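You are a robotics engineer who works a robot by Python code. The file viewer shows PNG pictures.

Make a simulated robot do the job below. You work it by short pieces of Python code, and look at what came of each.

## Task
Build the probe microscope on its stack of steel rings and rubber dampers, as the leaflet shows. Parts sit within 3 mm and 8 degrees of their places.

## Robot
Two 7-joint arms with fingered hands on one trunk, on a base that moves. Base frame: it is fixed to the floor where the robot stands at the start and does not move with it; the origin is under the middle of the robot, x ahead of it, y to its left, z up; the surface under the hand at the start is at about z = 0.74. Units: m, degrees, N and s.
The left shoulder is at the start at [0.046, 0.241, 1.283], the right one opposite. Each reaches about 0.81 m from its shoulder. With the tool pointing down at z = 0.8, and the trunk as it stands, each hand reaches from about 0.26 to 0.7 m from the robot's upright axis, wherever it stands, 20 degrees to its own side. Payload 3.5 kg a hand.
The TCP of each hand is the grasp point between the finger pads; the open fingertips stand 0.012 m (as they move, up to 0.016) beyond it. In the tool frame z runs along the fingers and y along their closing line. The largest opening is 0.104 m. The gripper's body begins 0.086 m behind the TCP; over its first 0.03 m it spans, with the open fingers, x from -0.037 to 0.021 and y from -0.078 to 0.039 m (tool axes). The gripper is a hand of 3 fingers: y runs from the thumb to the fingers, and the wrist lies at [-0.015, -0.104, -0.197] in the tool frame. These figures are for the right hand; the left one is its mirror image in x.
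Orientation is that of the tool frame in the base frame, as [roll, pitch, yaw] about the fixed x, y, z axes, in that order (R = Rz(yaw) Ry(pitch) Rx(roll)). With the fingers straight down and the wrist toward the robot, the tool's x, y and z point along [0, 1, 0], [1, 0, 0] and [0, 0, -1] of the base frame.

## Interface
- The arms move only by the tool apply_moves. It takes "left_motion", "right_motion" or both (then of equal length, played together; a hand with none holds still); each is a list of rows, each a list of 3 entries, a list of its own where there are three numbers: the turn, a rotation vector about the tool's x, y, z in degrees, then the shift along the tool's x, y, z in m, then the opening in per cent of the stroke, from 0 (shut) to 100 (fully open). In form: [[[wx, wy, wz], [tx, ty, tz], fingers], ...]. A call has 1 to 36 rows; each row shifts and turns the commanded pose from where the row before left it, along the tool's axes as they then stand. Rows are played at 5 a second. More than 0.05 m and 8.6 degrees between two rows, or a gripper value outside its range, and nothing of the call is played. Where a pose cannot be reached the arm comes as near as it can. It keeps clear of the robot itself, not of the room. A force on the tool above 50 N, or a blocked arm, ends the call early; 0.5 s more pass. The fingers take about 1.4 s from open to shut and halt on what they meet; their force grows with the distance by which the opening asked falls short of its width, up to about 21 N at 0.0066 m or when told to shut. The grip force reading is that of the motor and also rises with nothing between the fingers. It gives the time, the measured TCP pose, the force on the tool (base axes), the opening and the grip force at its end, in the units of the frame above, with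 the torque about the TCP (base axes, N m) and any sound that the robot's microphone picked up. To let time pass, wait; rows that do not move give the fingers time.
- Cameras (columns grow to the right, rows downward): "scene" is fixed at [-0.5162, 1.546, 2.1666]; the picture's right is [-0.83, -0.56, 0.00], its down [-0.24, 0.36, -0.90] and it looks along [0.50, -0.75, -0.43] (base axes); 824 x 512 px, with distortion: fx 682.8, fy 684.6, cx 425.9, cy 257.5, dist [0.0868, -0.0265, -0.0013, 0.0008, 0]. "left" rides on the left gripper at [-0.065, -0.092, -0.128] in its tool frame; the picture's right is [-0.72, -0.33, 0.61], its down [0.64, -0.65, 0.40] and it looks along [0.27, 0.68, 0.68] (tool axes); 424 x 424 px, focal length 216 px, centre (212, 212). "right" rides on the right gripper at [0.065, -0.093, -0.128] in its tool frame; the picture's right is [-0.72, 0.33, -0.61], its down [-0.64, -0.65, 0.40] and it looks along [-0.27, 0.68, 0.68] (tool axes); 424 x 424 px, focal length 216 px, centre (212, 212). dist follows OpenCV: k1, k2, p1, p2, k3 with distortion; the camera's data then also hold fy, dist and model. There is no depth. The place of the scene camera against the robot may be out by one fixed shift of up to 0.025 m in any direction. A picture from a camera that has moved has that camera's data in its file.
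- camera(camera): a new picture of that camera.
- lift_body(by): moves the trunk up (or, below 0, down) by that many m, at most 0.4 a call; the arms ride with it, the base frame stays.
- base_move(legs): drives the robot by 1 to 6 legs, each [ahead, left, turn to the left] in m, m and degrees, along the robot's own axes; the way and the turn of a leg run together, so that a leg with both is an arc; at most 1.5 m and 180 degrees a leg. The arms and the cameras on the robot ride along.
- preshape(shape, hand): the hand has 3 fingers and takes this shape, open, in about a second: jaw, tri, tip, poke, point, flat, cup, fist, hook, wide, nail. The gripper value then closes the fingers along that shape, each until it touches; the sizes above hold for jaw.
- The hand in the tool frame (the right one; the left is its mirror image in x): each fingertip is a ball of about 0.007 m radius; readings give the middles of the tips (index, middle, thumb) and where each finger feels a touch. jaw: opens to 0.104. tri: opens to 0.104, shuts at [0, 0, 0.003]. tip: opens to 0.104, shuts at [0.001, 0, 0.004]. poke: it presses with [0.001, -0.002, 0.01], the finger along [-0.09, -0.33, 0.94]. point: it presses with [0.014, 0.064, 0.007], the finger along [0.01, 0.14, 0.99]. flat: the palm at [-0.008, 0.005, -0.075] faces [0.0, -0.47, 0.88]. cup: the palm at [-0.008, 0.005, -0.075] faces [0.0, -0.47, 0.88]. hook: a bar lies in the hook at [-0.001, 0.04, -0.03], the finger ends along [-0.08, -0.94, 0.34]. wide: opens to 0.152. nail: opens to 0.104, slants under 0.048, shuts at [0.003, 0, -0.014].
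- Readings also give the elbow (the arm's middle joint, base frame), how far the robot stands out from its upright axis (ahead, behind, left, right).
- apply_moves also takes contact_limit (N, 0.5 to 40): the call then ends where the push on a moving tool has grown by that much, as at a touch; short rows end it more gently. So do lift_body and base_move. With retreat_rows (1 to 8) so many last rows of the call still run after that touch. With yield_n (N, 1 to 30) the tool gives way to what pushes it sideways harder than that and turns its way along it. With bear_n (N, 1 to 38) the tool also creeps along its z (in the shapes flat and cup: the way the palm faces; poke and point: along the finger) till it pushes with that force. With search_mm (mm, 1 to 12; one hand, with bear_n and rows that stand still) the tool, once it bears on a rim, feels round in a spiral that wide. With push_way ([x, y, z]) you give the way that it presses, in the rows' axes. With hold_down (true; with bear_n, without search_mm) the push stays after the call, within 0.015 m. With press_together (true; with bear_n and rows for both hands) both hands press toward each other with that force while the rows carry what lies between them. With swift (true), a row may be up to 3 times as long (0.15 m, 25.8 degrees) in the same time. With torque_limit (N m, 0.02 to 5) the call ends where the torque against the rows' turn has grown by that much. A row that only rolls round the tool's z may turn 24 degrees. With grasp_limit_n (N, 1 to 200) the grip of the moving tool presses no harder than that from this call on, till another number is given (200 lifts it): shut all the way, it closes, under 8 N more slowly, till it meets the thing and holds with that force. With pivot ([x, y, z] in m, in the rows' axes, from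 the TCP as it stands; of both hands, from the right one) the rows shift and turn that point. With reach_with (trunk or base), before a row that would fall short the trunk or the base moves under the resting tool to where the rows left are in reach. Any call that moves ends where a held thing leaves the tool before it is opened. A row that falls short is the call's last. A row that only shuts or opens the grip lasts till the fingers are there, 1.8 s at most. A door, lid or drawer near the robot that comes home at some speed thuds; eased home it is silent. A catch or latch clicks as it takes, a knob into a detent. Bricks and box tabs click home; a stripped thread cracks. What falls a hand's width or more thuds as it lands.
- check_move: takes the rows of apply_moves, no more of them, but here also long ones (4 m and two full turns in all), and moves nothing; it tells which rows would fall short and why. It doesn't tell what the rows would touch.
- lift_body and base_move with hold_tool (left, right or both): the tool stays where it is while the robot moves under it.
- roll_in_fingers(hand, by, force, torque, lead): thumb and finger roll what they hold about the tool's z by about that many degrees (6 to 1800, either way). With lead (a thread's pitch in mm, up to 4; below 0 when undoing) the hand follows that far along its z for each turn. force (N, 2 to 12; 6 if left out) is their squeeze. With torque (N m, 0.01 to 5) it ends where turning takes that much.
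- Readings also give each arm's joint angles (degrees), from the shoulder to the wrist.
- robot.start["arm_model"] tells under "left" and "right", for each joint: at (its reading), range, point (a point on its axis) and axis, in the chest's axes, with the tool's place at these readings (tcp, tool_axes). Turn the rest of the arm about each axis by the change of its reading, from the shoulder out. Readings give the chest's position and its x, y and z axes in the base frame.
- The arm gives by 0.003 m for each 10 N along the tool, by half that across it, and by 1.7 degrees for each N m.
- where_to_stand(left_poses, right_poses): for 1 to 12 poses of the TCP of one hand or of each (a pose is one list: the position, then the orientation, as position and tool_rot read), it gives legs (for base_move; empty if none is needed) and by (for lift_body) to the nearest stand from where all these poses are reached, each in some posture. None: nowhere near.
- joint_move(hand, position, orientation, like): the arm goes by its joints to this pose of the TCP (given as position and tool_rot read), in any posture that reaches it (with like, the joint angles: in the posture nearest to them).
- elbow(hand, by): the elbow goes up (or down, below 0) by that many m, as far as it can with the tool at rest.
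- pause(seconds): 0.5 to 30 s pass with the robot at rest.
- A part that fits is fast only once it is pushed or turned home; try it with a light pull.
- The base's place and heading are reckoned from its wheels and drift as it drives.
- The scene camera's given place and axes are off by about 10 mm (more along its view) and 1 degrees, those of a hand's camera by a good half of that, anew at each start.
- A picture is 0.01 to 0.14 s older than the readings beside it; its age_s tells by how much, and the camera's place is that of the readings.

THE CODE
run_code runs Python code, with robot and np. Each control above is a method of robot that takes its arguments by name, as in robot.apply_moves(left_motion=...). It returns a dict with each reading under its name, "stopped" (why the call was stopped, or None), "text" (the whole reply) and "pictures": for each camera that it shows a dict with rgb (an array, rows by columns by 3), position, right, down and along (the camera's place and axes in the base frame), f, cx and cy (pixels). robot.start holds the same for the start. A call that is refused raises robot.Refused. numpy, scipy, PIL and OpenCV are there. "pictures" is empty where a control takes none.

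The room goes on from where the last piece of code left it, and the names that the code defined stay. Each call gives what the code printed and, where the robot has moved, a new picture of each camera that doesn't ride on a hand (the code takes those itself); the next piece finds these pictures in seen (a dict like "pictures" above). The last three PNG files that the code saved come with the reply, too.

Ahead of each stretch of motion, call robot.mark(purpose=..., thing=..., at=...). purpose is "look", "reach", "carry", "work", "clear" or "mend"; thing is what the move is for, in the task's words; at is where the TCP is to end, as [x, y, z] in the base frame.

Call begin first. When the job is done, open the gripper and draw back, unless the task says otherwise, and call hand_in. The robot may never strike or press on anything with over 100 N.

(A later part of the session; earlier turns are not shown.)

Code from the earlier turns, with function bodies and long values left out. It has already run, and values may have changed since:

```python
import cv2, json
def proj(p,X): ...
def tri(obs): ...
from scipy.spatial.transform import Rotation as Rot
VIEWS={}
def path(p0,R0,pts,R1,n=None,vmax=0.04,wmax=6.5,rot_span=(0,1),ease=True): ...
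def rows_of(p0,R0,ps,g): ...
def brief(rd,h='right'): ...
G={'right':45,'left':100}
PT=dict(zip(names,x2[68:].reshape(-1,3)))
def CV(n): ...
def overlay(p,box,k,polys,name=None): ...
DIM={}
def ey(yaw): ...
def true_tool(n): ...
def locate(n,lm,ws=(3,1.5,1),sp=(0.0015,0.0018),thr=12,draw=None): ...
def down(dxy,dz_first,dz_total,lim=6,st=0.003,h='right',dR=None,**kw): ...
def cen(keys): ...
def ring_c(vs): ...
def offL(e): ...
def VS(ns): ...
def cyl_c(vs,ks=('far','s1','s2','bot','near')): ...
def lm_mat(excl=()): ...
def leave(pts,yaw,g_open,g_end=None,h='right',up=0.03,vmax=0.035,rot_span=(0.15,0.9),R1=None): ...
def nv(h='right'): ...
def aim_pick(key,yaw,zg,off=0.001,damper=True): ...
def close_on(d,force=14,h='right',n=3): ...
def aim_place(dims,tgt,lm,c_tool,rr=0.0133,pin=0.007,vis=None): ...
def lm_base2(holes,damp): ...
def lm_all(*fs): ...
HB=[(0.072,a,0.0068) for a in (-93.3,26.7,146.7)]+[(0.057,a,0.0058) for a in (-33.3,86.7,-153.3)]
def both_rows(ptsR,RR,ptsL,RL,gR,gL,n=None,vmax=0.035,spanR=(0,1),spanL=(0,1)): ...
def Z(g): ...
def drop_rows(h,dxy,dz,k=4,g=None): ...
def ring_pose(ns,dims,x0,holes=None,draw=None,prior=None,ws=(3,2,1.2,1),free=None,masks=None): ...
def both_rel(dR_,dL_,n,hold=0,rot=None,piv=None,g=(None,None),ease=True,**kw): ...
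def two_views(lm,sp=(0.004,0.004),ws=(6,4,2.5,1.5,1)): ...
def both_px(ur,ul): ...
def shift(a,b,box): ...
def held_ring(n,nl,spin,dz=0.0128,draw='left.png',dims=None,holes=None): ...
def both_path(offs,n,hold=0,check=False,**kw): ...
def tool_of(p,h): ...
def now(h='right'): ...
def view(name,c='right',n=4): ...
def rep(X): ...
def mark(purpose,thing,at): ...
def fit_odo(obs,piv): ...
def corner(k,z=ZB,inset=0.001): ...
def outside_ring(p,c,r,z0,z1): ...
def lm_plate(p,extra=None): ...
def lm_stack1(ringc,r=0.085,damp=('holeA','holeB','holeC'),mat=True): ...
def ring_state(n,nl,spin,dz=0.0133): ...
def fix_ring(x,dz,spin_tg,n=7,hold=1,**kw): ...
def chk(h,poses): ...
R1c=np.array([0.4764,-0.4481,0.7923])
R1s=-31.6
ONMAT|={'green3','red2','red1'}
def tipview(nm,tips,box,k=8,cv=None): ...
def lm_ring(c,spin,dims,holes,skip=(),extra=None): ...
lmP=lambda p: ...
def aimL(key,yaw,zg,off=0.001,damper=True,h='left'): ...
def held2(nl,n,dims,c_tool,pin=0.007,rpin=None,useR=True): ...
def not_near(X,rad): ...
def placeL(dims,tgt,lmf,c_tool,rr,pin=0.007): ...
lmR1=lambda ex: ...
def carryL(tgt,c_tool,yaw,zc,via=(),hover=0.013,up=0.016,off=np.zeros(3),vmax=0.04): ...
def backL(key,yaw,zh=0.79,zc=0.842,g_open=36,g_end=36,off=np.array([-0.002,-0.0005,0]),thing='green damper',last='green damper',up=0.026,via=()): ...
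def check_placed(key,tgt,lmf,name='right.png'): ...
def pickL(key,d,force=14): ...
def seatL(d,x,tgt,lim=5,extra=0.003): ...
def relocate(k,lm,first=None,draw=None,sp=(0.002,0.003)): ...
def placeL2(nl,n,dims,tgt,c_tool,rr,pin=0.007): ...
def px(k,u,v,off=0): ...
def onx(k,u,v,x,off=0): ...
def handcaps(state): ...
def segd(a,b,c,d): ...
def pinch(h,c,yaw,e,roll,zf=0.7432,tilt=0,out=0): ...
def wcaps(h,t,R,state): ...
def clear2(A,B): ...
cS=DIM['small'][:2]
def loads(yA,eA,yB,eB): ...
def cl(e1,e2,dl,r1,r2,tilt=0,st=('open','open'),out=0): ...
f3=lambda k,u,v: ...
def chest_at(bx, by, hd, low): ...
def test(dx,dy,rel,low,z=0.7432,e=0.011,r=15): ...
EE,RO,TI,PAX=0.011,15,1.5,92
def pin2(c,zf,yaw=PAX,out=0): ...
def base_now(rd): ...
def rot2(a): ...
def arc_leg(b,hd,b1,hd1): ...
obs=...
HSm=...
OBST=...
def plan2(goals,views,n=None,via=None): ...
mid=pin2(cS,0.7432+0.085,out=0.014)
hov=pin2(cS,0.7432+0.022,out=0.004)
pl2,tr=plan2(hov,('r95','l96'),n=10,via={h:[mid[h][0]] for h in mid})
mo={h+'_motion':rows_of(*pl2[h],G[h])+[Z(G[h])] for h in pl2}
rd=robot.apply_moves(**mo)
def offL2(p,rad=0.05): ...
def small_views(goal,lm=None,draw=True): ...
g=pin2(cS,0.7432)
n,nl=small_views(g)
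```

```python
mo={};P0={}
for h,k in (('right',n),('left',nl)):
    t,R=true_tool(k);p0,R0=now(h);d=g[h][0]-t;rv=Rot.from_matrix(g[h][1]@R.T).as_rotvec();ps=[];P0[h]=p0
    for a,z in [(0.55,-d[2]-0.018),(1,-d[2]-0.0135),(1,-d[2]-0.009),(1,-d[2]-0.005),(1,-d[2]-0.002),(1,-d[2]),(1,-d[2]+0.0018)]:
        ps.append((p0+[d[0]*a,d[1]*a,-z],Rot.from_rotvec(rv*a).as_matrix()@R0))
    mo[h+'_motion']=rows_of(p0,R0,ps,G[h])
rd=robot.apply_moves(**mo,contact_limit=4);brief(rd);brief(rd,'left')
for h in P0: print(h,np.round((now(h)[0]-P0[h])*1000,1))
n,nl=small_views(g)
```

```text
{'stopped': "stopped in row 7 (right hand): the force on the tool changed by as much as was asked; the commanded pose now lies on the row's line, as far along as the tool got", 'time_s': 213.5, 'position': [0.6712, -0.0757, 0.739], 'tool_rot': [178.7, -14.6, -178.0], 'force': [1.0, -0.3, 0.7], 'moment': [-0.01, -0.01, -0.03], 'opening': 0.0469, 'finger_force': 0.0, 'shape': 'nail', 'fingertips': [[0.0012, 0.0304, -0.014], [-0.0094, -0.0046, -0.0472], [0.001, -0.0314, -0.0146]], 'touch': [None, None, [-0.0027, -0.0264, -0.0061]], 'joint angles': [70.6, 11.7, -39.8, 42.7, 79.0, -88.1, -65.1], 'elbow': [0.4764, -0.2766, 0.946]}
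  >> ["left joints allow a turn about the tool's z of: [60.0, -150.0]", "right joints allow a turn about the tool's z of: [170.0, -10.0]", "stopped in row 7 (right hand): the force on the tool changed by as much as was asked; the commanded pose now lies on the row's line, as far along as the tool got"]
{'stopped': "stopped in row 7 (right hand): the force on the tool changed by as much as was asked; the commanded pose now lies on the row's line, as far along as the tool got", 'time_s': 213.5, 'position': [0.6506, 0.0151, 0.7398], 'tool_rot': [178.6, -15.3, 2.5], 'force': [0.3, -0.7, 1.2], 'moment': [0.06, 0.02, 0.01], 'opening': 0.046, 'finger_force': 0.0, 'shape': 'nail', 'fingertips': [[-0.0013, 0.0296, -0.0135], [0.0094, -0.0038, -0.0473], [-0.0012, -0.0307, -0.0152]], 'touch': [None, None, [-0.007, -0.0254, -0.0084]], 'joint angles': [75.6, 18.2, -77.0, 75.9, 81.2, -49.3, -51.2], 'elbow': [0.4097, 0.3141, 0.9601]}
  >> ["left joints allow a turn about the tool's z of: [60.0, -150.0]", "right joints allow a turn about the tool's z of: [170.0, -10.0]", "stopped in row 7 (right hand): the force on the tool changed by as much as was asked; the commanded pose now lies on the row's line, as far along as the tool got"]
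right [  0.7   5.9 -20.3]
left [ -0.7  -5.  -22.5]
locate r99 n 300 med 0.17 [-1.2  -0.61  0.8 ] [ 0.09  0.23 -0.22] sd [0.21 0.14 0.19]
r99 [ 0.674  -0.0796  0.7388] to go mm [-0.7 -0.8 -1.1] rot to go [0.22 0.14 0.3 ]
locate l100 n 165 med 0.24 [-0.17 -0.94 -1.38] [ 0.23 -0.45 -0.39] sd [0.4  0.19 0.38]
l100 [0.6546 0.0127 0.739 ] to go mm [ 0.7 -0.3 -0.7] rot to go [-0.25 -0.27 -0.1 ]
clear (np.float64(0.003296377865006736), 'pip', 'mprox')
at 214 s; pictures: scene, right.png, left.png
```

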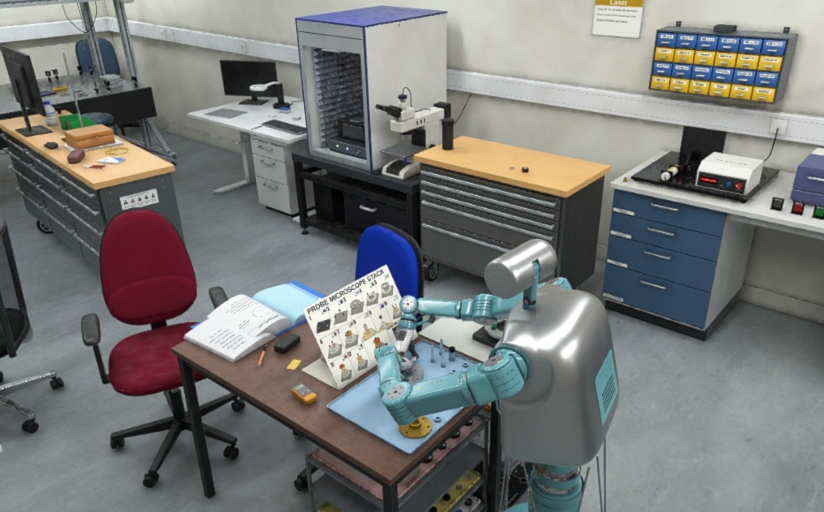

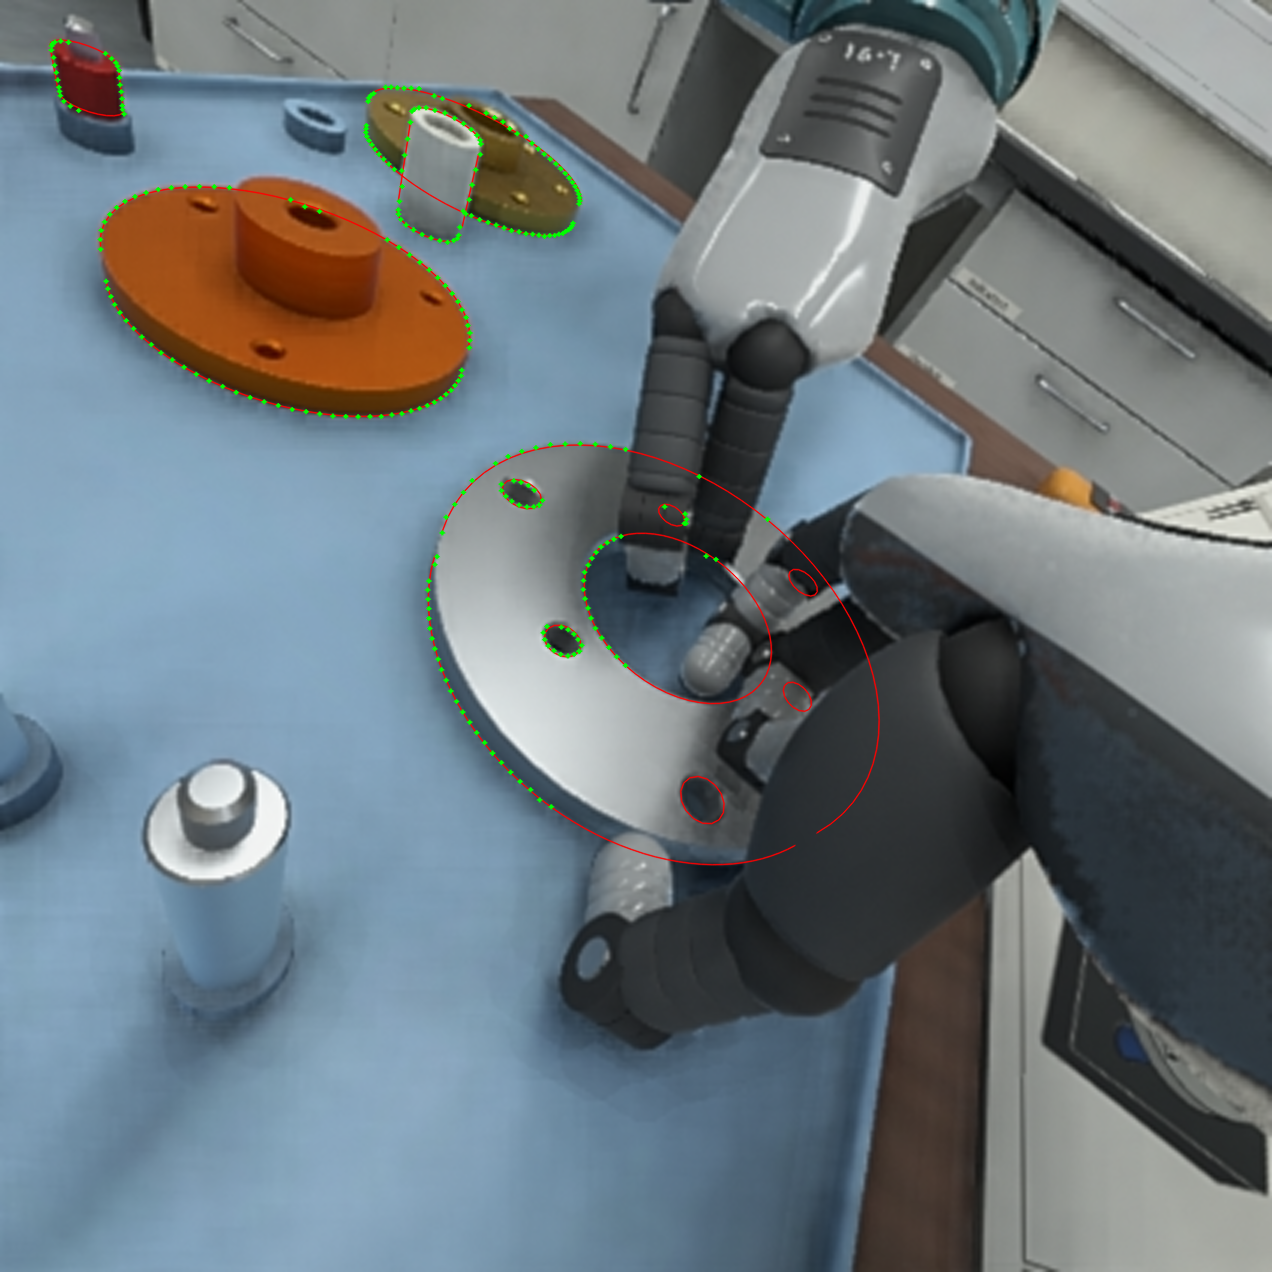

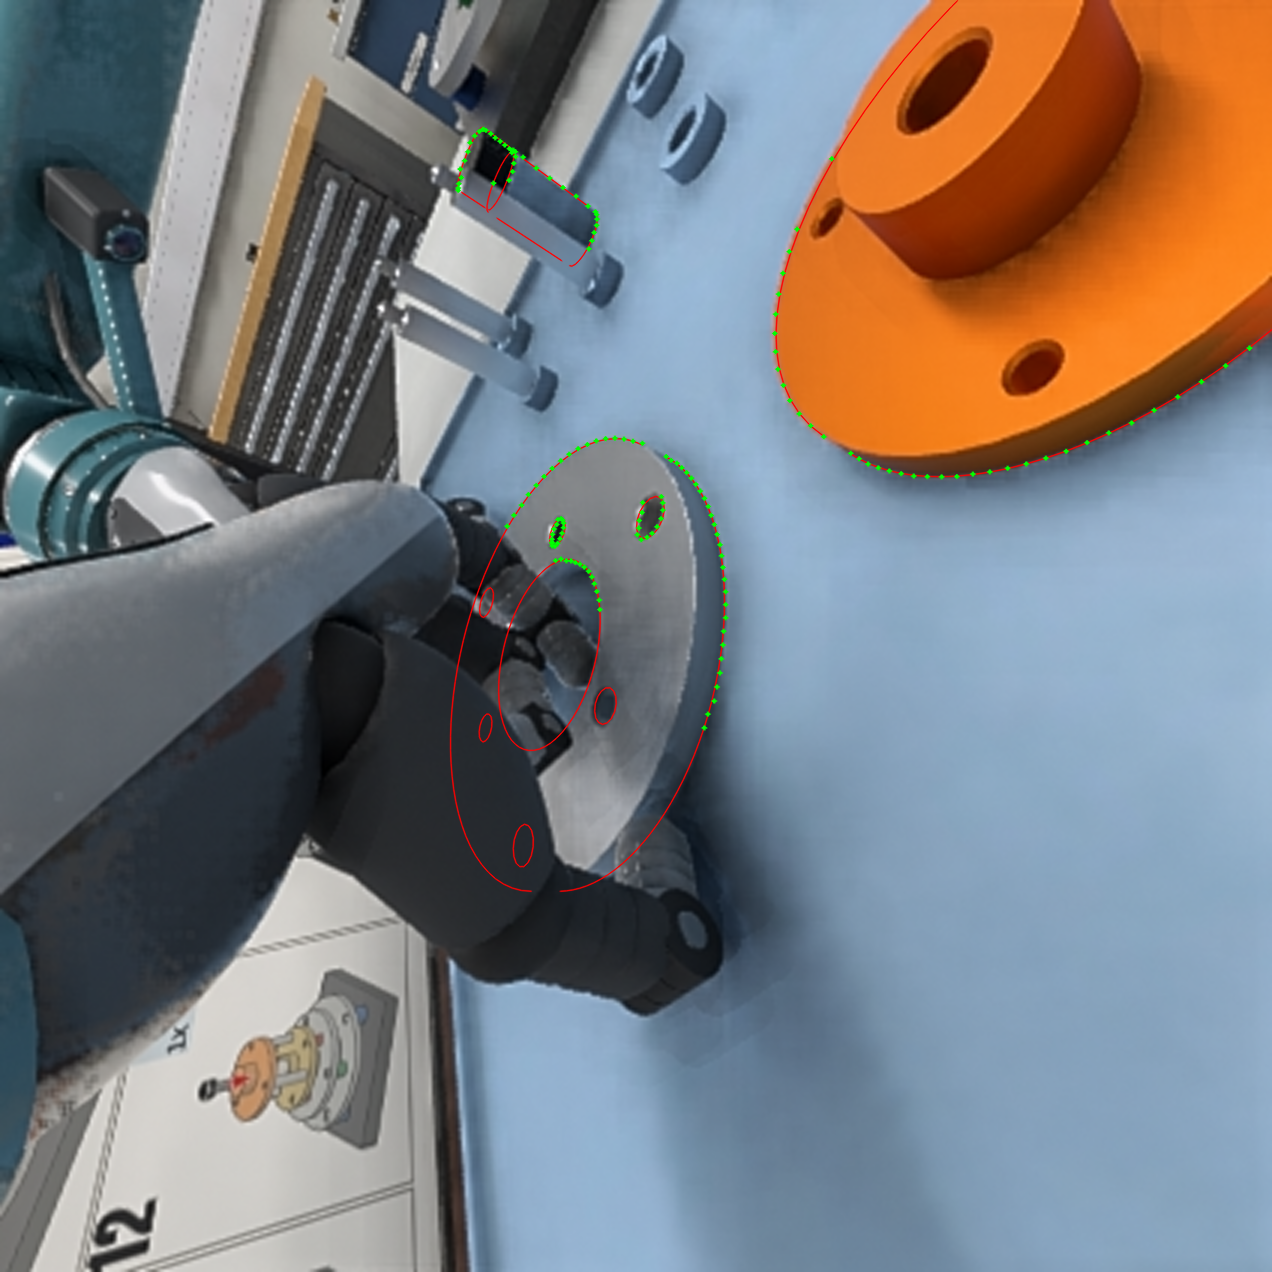

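```python
mo={}
for h,yw,dxy in (('right',PAX,[-0.0003,-0.0008]),('left',PAX-180,[0.0003,0.0])):
    p0,R0=now(h);y=ey(yw);ex=np.array([-y[1],y[0],0]);piv=p0+R0@[0,-0.031,-0.007];ps=[]
    for a in (0.6,1):
        Q=Rot.from_rotvec(ex*np.radians(1.3*a)).as_matrix();ps.append((piv+Q@(p0-piv)+np.r_[dxy,-0.0016]*a,Q@R0))
    print(h,np.round((ps[-1][0]-p0)*1000,1),np.round(ps[-1][1][:,1],3))
    mo[h+'_motion']=rows_of(p0,R0,ps,G[h])+[Z(0)]*8;G[h]=0
mark('reach','small ring',now('right')[0])
rd=robot.apply_moves(**mo,grasp_limit_n=200);brief(rd);brief(rd,'left')
n=nv();nl=nv('left')
for k in (n,nl): locate(k,lm_mat(('small',)),ws=(4,2.5,1.5,1),sp=(0.003,0.004))
xs=ring_pose([nl,n],DIM['small'],np.r_[cS,0.7526,0,0,0],HSm,'left.png',ws=(3,2,1.2,1))
def in_tools(x,n,nl):
    o=[]
    for k in (n,nl):
        t,R=true_tool(k);o.append(R.T@(x[:3]-t))
    print('ring in right tool',np.round(o[0],4),'left tool',np.round(o[1],4));return o
IT0=in_tools(xs,n,nl);n0,nl0=n,nl
```

```text
right [-0.3 -0.9 -2.3] [-0.019  1.    -0.001]
left [ 0.3  0.1 -2.3] [ 0.022 -1.     0.   ]
{'stopped': None, 'time_s': 216.8, 'position': [0.6702, -0.0805, 0.7386], 'tool_rot': [-179.8, -14.7, -177.9], 'force': [-1.2, -3.0, 3.7], 'mean force': [-1.39, -2.19, 3.73], 'moment': [-0.21, -0.07, 0.17], 'opening': 0.0326, 'finger_force': 21.3, 'shape': 'nail', 'fingertips': [[0.0021, 0.0223, -0.0131], [-0.0088, -0.0028, -0.0583], [0.0006, -0.025, -0.0154]], 'touch': [[0.0001, 0.0197, -0.0085], None, [-0.0002, -0.0209, -0.0081]], 'joint angles': [70.7, 11.8, -40.5, 43.0, 78.3, -88.5, -64.5], 'elbow': [0.4764, -0.2766, 0.946]}
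  >> ["left joints allow a turn about the tool's z of: [60.0, -150.0]", "right joints allow a turn about the tool's z of: [170.0, -10.0]"]
{'stopped': None, 'time_s': 216.8, 'position': [0.6523, 0.0162, 0.7393], 'tool_rot': [180.0, -14.9, 2.6], 'force': [1.1, 2.1, 3.7], 'mean force': [1.22, 2.2, 4.04], 'moment': [0.11, 0.04, 0.18], 'opening': 0.0348, 'finger_force': 20.5, 'shape': 'nail', 'fingertips': [[-0.0024, 0.0224, -0.0137], [0.0086, -0.0029, -0.0586], [-0.001, -0.026, -0.0151]], 'touch': [[-0.003, 0.0204, -0.0117], None, [0.001, -0.021, -0.0092]], 'joint angles': [76.3, 17.4, -77.6, 75.2, 80.3, -50.2, -49.8], 'elbow': [0.4083, 0.3117, 0.9622]}
  >> ["left joints allow a turn about the tool's z of: [60.0, -150.0]", "right joints allow a turn about the tool's z of: [170.0, -10.0]"]
locate r101 n 201 med 0.13 [ 0.26 -1.11  0.3 ] [-0.   -0.04 -0.34] sd [0.29 0.19 0.31]
locate l102 n 80 med 0.16 [-2.92 -0.44  0.42] [-0.05  0.12 -0.37] sd [0.34 0.18 0.58]
ring [ 0.6628 -0.0337  0.7528] tilt [-0.3   0.22] spin -0.52 (244, 0.2)
ring in right tool [ 0.0117  0.049  -0.0126] left tool [ 0.009   0.0452 -0.013 ]
at 217 s; pictures: scene, left.png
```

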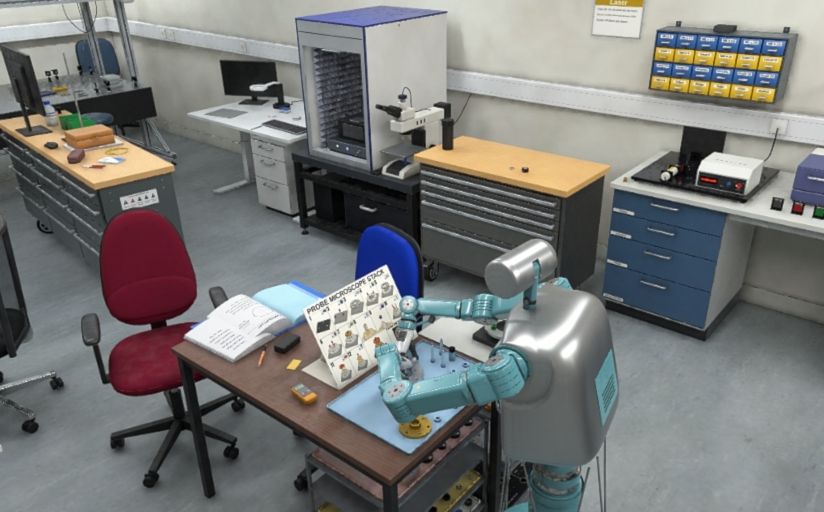

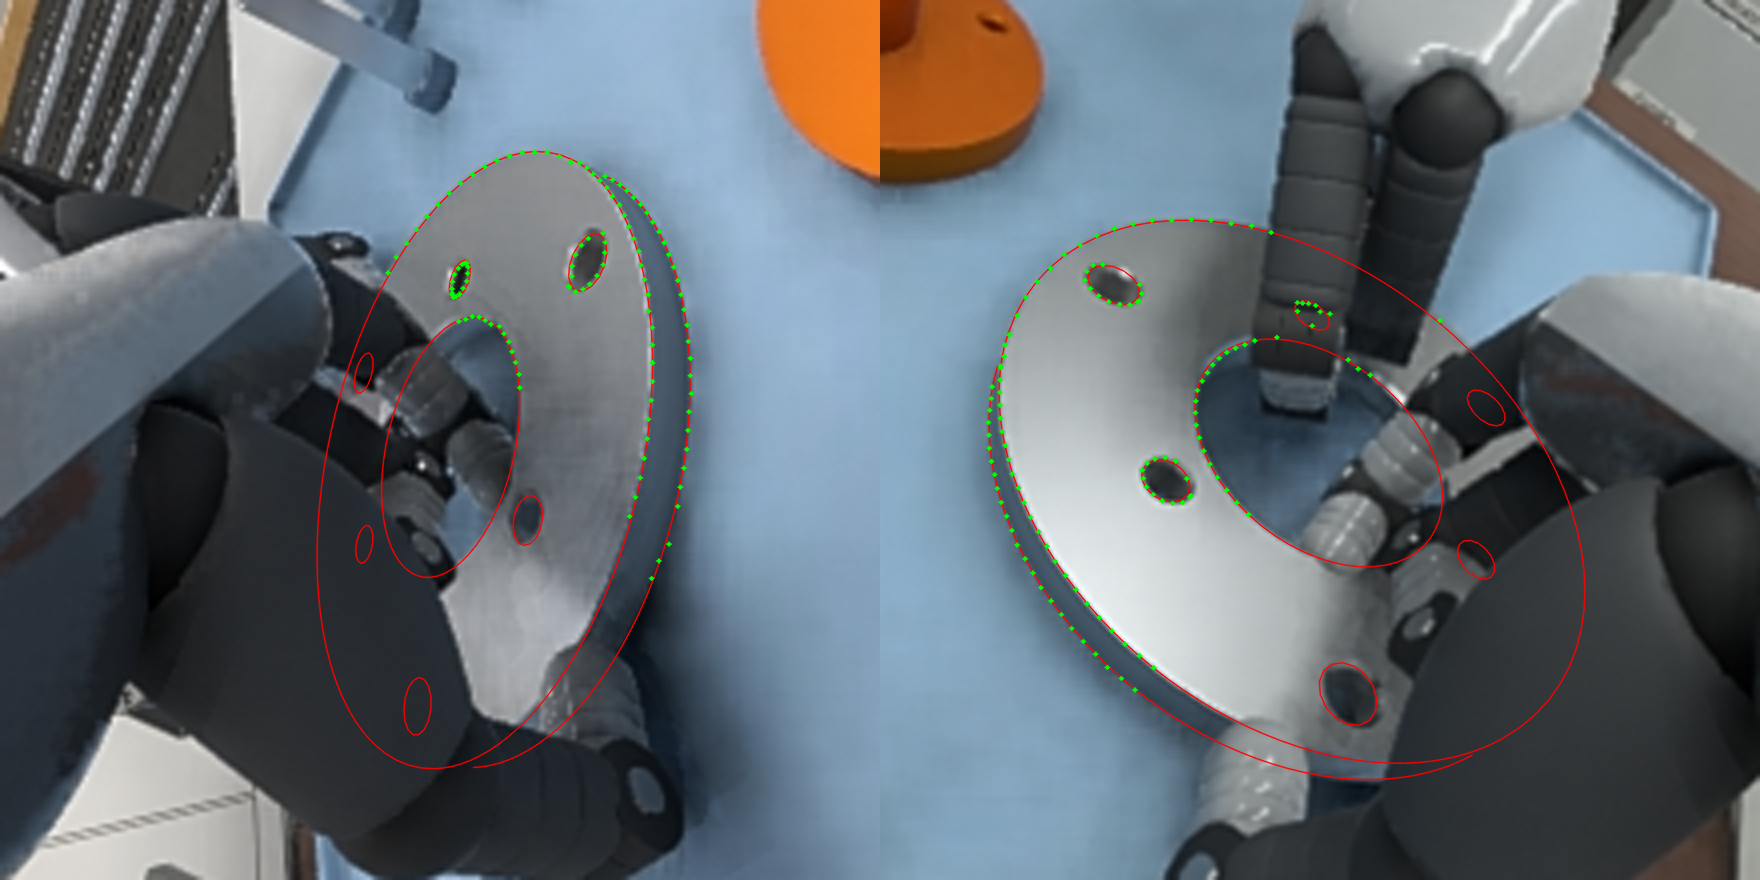

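```python
mark('carry','small ring',now('right')[0]+[0,0,0.007])
rd=both_rel([0,0,0.007],[0,0,0.007],5,hold=3);
ONMAT.discard('small')
def small_state(lm,x0,draw='left.png',first=None):
    n=nv();nl=nv('left')
    for k in (n,nl):
        if first is not None: locate(k,first,ws=(6,4,2.5),sp=(0.003,0.004))
        locate(k,lm,ws=(3,2,1.2,1),sp=(0.003,0.004))
    c0=np.mean([true_tool(k)[0]+true_tool(k)[1]@o for k,o in zip((n,nl),IT0)],0)
    x=ring_pose([nl,n],DIM['small'],np.r_[c0,x0[3:]],HSm,draw,ws=(4,3,2,1.2,1));in_tools(x,n,nl)
    return x,n,nl
xs,n,nl=small_state(lm_mat(),xs)
```

```text
{'stopped': None, 'time_s': 218.5, 'position': [0.6707, -0.0801, 0.7409], 'tool_rot': [-179.8, -14.8, -178.0], 'force': [-2.4, -0.2, -4.9], 'mean force': [-2.42, -0.69, -5.37], 'moment': [-0.18, -0.04, 0.13], 'opening': 0.0312, 'finger_force': 21.1, 'shape': 'nail', 'fingertips': [[0.0014, 0.0234, -0.0128], [-0.0088, -0.0028, -0.0583], [0.0018, -0.0254, -0.0143]], 'touch': [[0.0014, 0.0198, -0.0113], None, [0.0013, -0.0206, -0.0078]], 'joint angles': [70.6, 12.1, -40.3, 44.1, 78.3, -88.9, -63.6], 'elbow': [0.4752, -0.2769, 0.9473]}
  >> ["left joints allow a turn about the tool's z of: [60.0, -180.0]", "right joints allow a turn about the tool's z of: [170.0, -10.0]"]
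{'stopped': None, 'time_s': 218.5, 'position': [0.6528, 0.0139, 0.7428], 'tool_rot': [180.0, -14.8, 2.5], 'force': [1.9, 1.6, -2.6], 'mean force': [2.27, 0.61, -3.74], 'moment': [0.1, 0.02, 0.12], 'opening': 0.0337, 'finger_force': 21.0, 'shape': 'nail', 'fingertips': [[-0.0024, 0.0224, -0.0137], [0.0086, -0.0029, -0.0586], [-0.001, -0.0276, -0.0146]], 'touch': [[-0.0026, 0.0195, -0.0133], None, [0.0016, -0.0212, -0.009]], 'joint angles': [76.6, 17.5, -77.4, 75.5, 80.4, -50.6, -49.7], 'elbow': [0.4102, 0.3126, 0.9629]}
  >> ["left joints allow a turn about the tool's z of: [60.0, -180.0]", "right joints allow a turn about the tool's z of: [170.0, -10.0]"]
locate r103 n 205 med 0.16 [0.51 0.07 0.65] [ 0.13 -0.09 -0.24] sd [0.31 0.19 0.33]
locate l104 n 82 med 0.14 [-0.56 -0.05  0.93] [-0.14  0.05 -0.37] sd [0.3  0.18 0.58]
ring [ 0.6631 -0.0338  0.7551] tilt [ 0.15 -0.19] spin -0.14 (224, 0.22)
ring in right tool [ 0.0115  0.0491 -0.0121] left tool [ 0.0085  0.0451 -0.0124]
at 219 s; pictures: scene, left.png
```

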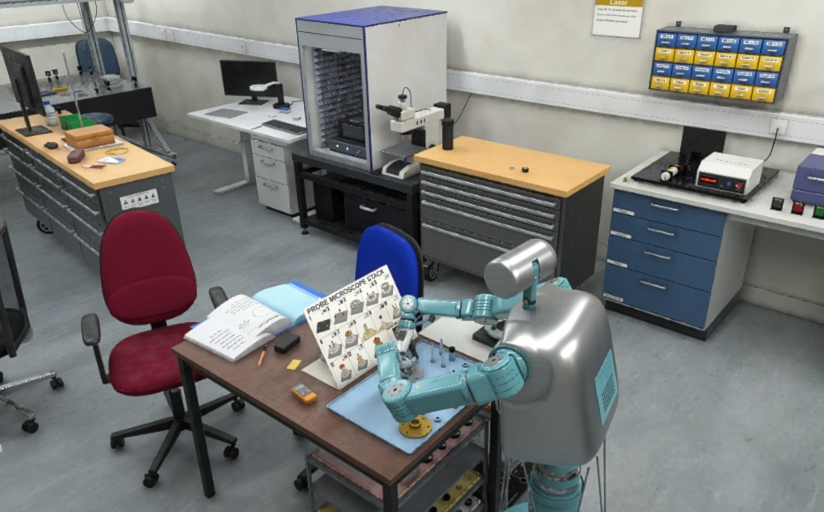

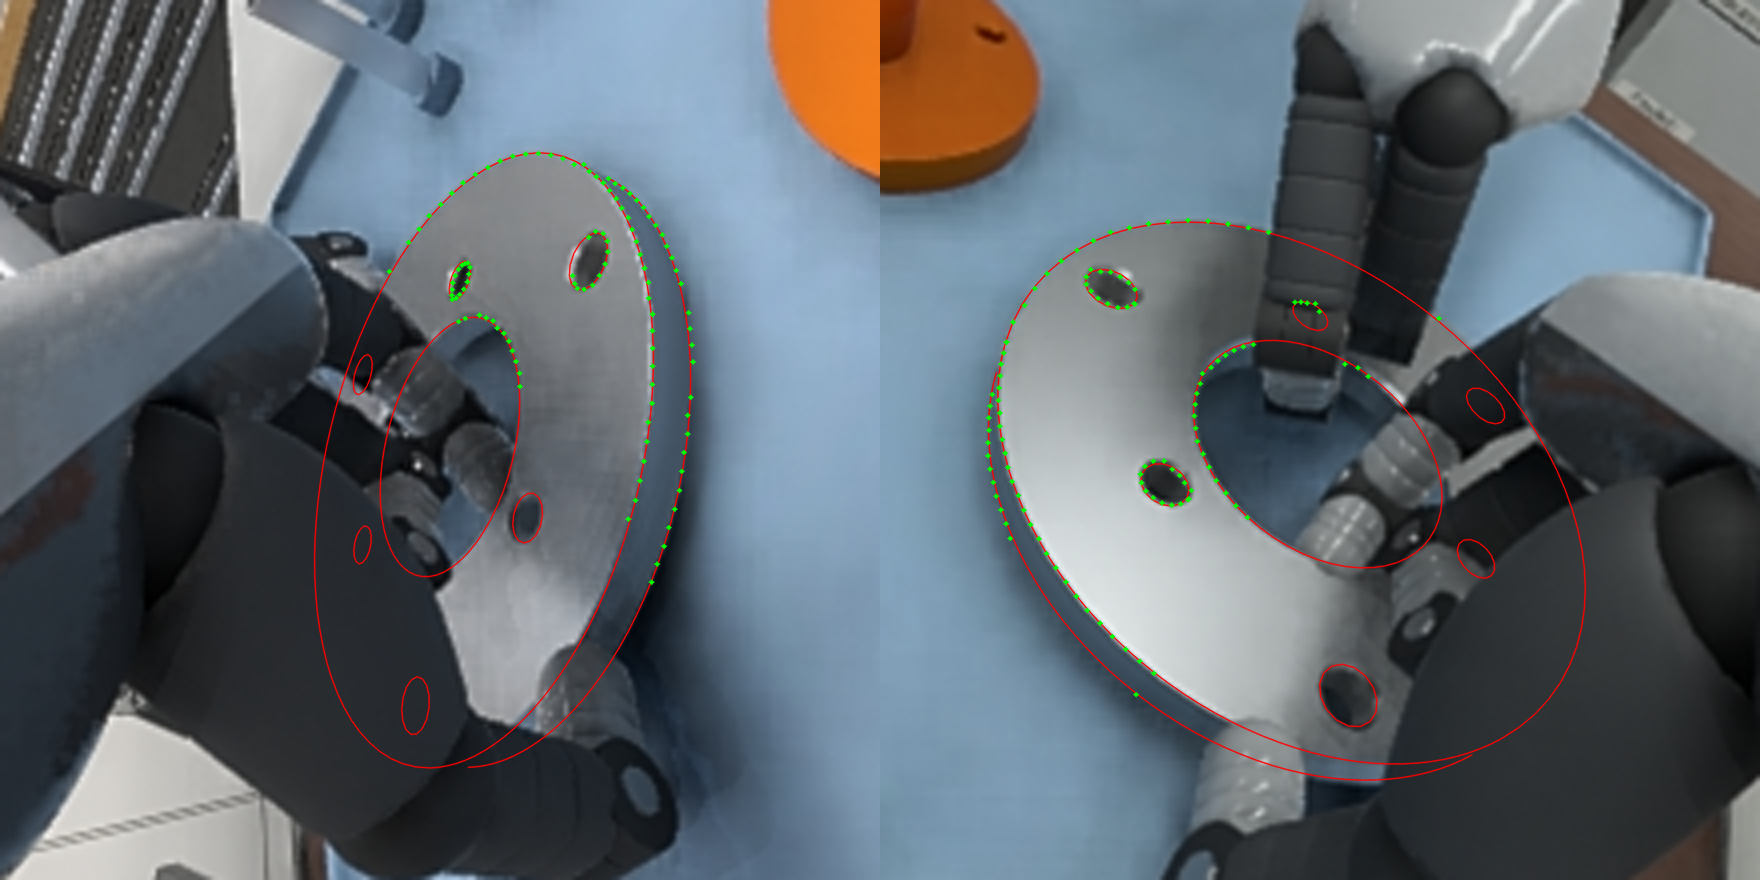

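```python
def shift(a,b,box):
    u0,v0,w,h=box;A=VIEWS[a]['rgb'].mean(2).astype(np.float32)[v0:v0+h,u0:u0+w];B=VIEWS[b]['rgb'].mean(2).astype(np.float32)[v0:v0+h,u0:u0+w]
    W=np.eye(2,3,dtype=np.float32);cv2.findTransformECC(A,B,W,cv2.MOTION_TRANSLATION,(3,60,1e-5),None,3);return np.round(W[:,2],2)
def creep(a,al_,b,bl):
    print('creep px right',shift(a,b,(176,202,24,24)),shift(a,b,(222,254,26,26)),'left',shift(al_,bl,(190,224,24,24)),shift(al_,bl,(205,160,24,26)))
n1,nl1=n,nl
rd=robot.pause(seconds=2);print(rd['right_mean force'],rd['left_mean force'],rd['right_opening'],rd['left_opening'])
n=nv();nl=nv('left');creep(n0,nl0,n1,nl1);creep(n1,nl1,n,nl)
```

```text
[-2.29, -0.62, -5.45] [2.63, 0.54, -3.65] 0.0312 0.0337
creep px right [-0.53  0.48] [-1.12  0.47] left [0.59 0.23] [1.55 0.65]
creep px right [ 0.01 -0.02] [ 0.05 -0.05] left [-0.05  0.08] [-0.03 -0.01]
at 221 s; pictures: scene
```

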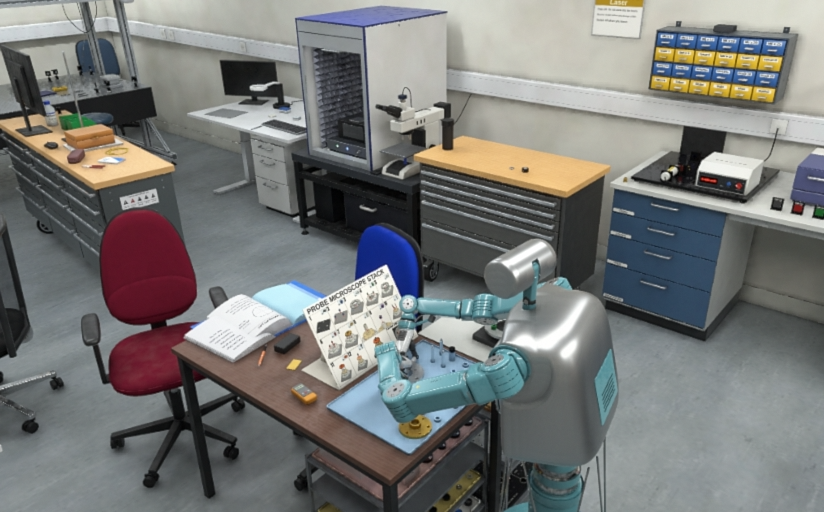

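```python
b,hd=base_now(rd);rel=rot2(-hd)@(xs[:2]-b);dq=rot2(hd)@(np.array([0.525,-0.075])-rel);print(b,hd,rel,dq)
mark('carry','small ring',np.r_[R1c[:2]+now('right')[0][:2]-xs[:2],0.805])
rd=both_path([[0,0,0.03],np.r_[dq*0.04,0.06],np.r_[dq*0.4,0.085],np.r_[dq,0.093]],15,hold=1,check=True)
xs,n,nl=small_state(lm_mat(),xs);creep(n1,nl1,n,nl)
```

```text
[ 0.08000967 -0.02943872] 6.133914395626199 [ 0.57932621 -0.06664809] [-0.05312276 -0.014109  ]
every row is in reach
left fingertips at the last pose, as now bent (base frame): [[0.594, -0.023, 0.85], [0.591, 0.003, 0.895], [0.593, 0.027, 0.85]]
right fingertips at the last pose, as now bent (base frame): [[0.617, -0.071, 0.85], [0.64, -0.095, 0.891], [0.62, -0.119, 0.85]]
{'stopped': None, 'time_s': 224.0, 'position': [0.616, -0.0951, 0.834], 'tool_rot': [-179.8, -14.7, -178.0], 'force': [-2.7, -0.4, -4.6], 'moment': [-0.18, -0.07, 0.11], 'opening': 0.0306, 'finger_force': 21.4, 'shape': 'nail', 'fingertips': [[0.0014, 0.0234, -0.0128], [-0.0088, -0.0028, -0.0583], [0.0018, -0.0254, -0.0143]], 'touch': [[0.001, 0.0197, -0.0113], None, [0.0002, -0.0199, -0.0091]], 'joint angles': [65.1, 22.6, -35.3, 78.6, 82.6, -98.4, -40.8], 'elbow': [0.4565, -0.3321, 0.9349]}
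  >> ["left joints allow a turn about the tool's z of: [150.0, -130.0]", "right joints allow a turn about the tool's z of: [210.0, -50.0]"]
{'stopped': None, 'time_s': 224.0, 'position': [0.5989, 0.0011, 0.8352], 'tool_rot': [180.0, -15.0, 2.5], 'force': [2.4, -0.1, -3.0], 'moment': [0.08, -0.01, 0.15], 'opening': 0.0334, 'finger_force': 20.7, 'shape': 'nail', 'fingertips': [[-0.0024, 0.0224, -0.0137], [0.0086, -0.0029, -0.0586], [-0.001, -0.0276, -0.0146]], 'touch': [[-0.0039, 0.0194, -0.0126], None, [0.0026, -0.0209, -0.0091]], 'joint angles': [83.7, 23.4, -76.2, 97.8, 76.0, -58.3, -29.0], 'elbow': [0.4097, 0.3447, 1.0018]}
  >> ["left joints allow a turn about the tool's z of: [150.0, -130.0]", "right joints allow a turn about the tool's z of: [210.0, -50.0]"]
locate r107 n 267 med 0.19 [-2.65 -1.58  0.93] [-0.15  0.67 -0.28] sd [0.37 0.18 0.29]
locate l108 n 202 med 0.17 [-0.29 -1.05  2.13] [-0.21 -0.4  -0.22] sd [0.28 0.2  0.26]
ring [ 0.6106 -0.0486  0.8461] tilt [0.13 0.72] spin -0.75 (224, 0.24)
ring in right tool [ 0.0116  0.0482 -0.0128] left tool [ 0.0083  0.0472 -0.0101]
creep px right [-0.2   0.03] [-0.14 -0.61] left [1.39 0.04] [0.21 0.12]
at 224 s; pictures: scene, left.png
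```

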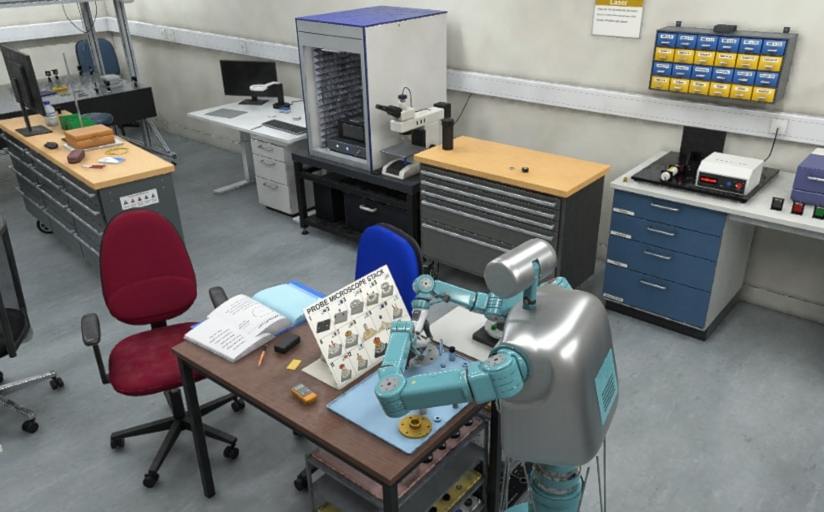

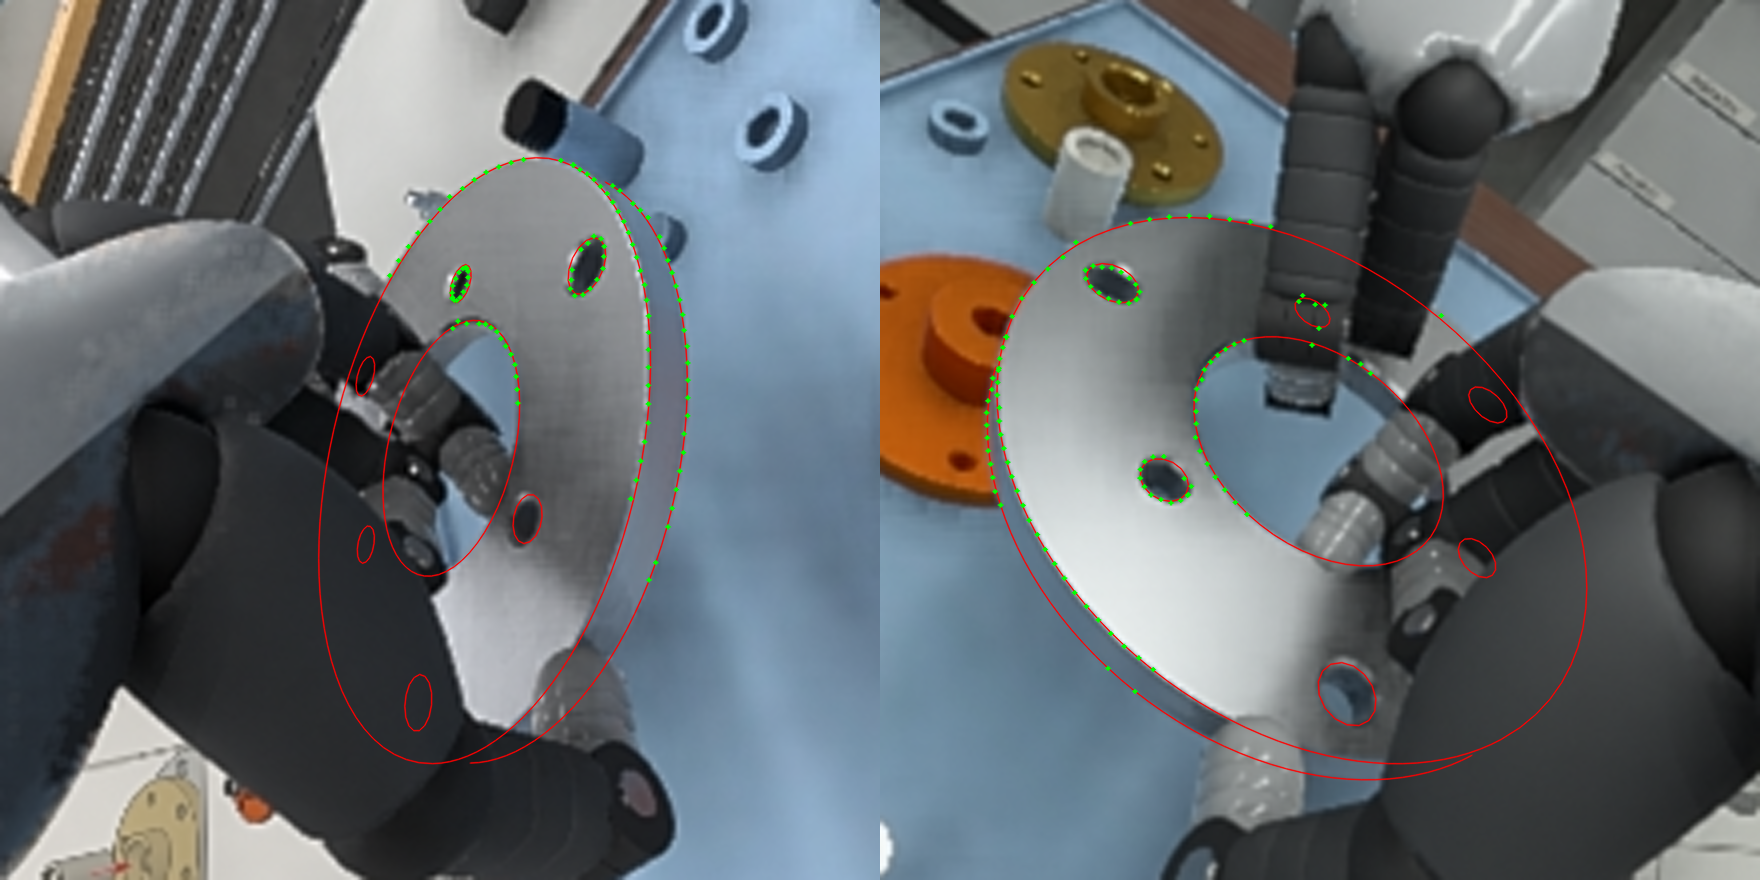

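```python
R2c=np.array([0.4764,-0.4482,0.8185]);R2s=0.95
b,hd=base_now(rd);dB=R2c[:2]-xs[:2];leg=arc_leg(b,hd,b+dB,hd);print(leg,b+dB)
n2,nl2=n,nl
rd=robot.base_move(legs=[leg]);brief(rd);brief(rd,'left');print(base_now(rd))
n=nv();nl=nv('left');print(n,nl);creep(n2,nl2,n,nl)
for k,nm in ((nl,'left.png'),(n,'right.png')):
    p=CV(k);LM=lm_all(lm_mat(),lmP,lm_ring(R1c,R1s,DIM['big'],HB,skip=(3,4,5)))(p)
    overlay(p,(0,0,424,424),3,[(proj(p,X),(255,0,0)) for X,_ in LM if ((X-p['position'])@p['along']>0.03).all()],nm)
```

```text
[-0.17613525133493335, -0.3829574729252699, 0.0] [-0.05419717 -0.42902423]
{'stopped': None, 'time_s': 226.4, 'position': [0.4917, -0.4905, 0.8335], 'tool_rot': [-179.9, -14.9, -177.2], 'force': [-3.3, -0.2, -4.7], 'moment': [-0.16, -0.07, 0.1], 'opening': 0.0306, 'finger_force': 20.6, 'shape': 'nail', 'fingertips': [[0.0014, 0.0234, -0.0128], [-0.0088, -0.0028, -0.0583], [0.0018, -0.0254, -0.0143]], 'touch': [[0.0014, 0.02, -0.0112], None, [0.0016, -0.0198, -0.008]], 'joint angles': [65.1, 22.6, -35.2, 78.6, 82.6, -98.4, -40.8], 'elbow': [0.3349, -0.7302, 0.9347]}
{'stopped': None, 'time_s': 226.4, 'position': [0.4728, -0.3957, 0.8363], 'tool_rot': [-180.0, -15.0, 3.2], 'force': [3.6, -0.8, -5.0], 'moment': [0.09, 0.0, 0.19], 'opening': 0.0334, 'finger_force': 20.9, 'shape': 'nail', 'fingertips': [[-0.0024, 0.0224, -0.0137], [0.0086, -0.0029, -0.0586], [-0.001, -0.0276, -0.0146]], 'touch': [[-0.0029, 0.0193, -0.0129], None, [0.0017, -0.0207, -0.0099]], 'joint angles': [83.7, 23.3, -76.2, 97.7, 76.0, -58.4, -29.1], 'elbow': [0.2844, -0.0588, 1.0026]}
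(array([-0.04725831, -0.43007292]), np.float64(6.733914395626199))
r109 l110
creep px right [-0.05  0.1 ] [-0.02 -0.05] left [0.18 0.04] [ 0.28 -0.28]
at 226 s; pictures: scene, left.png, right.png
```

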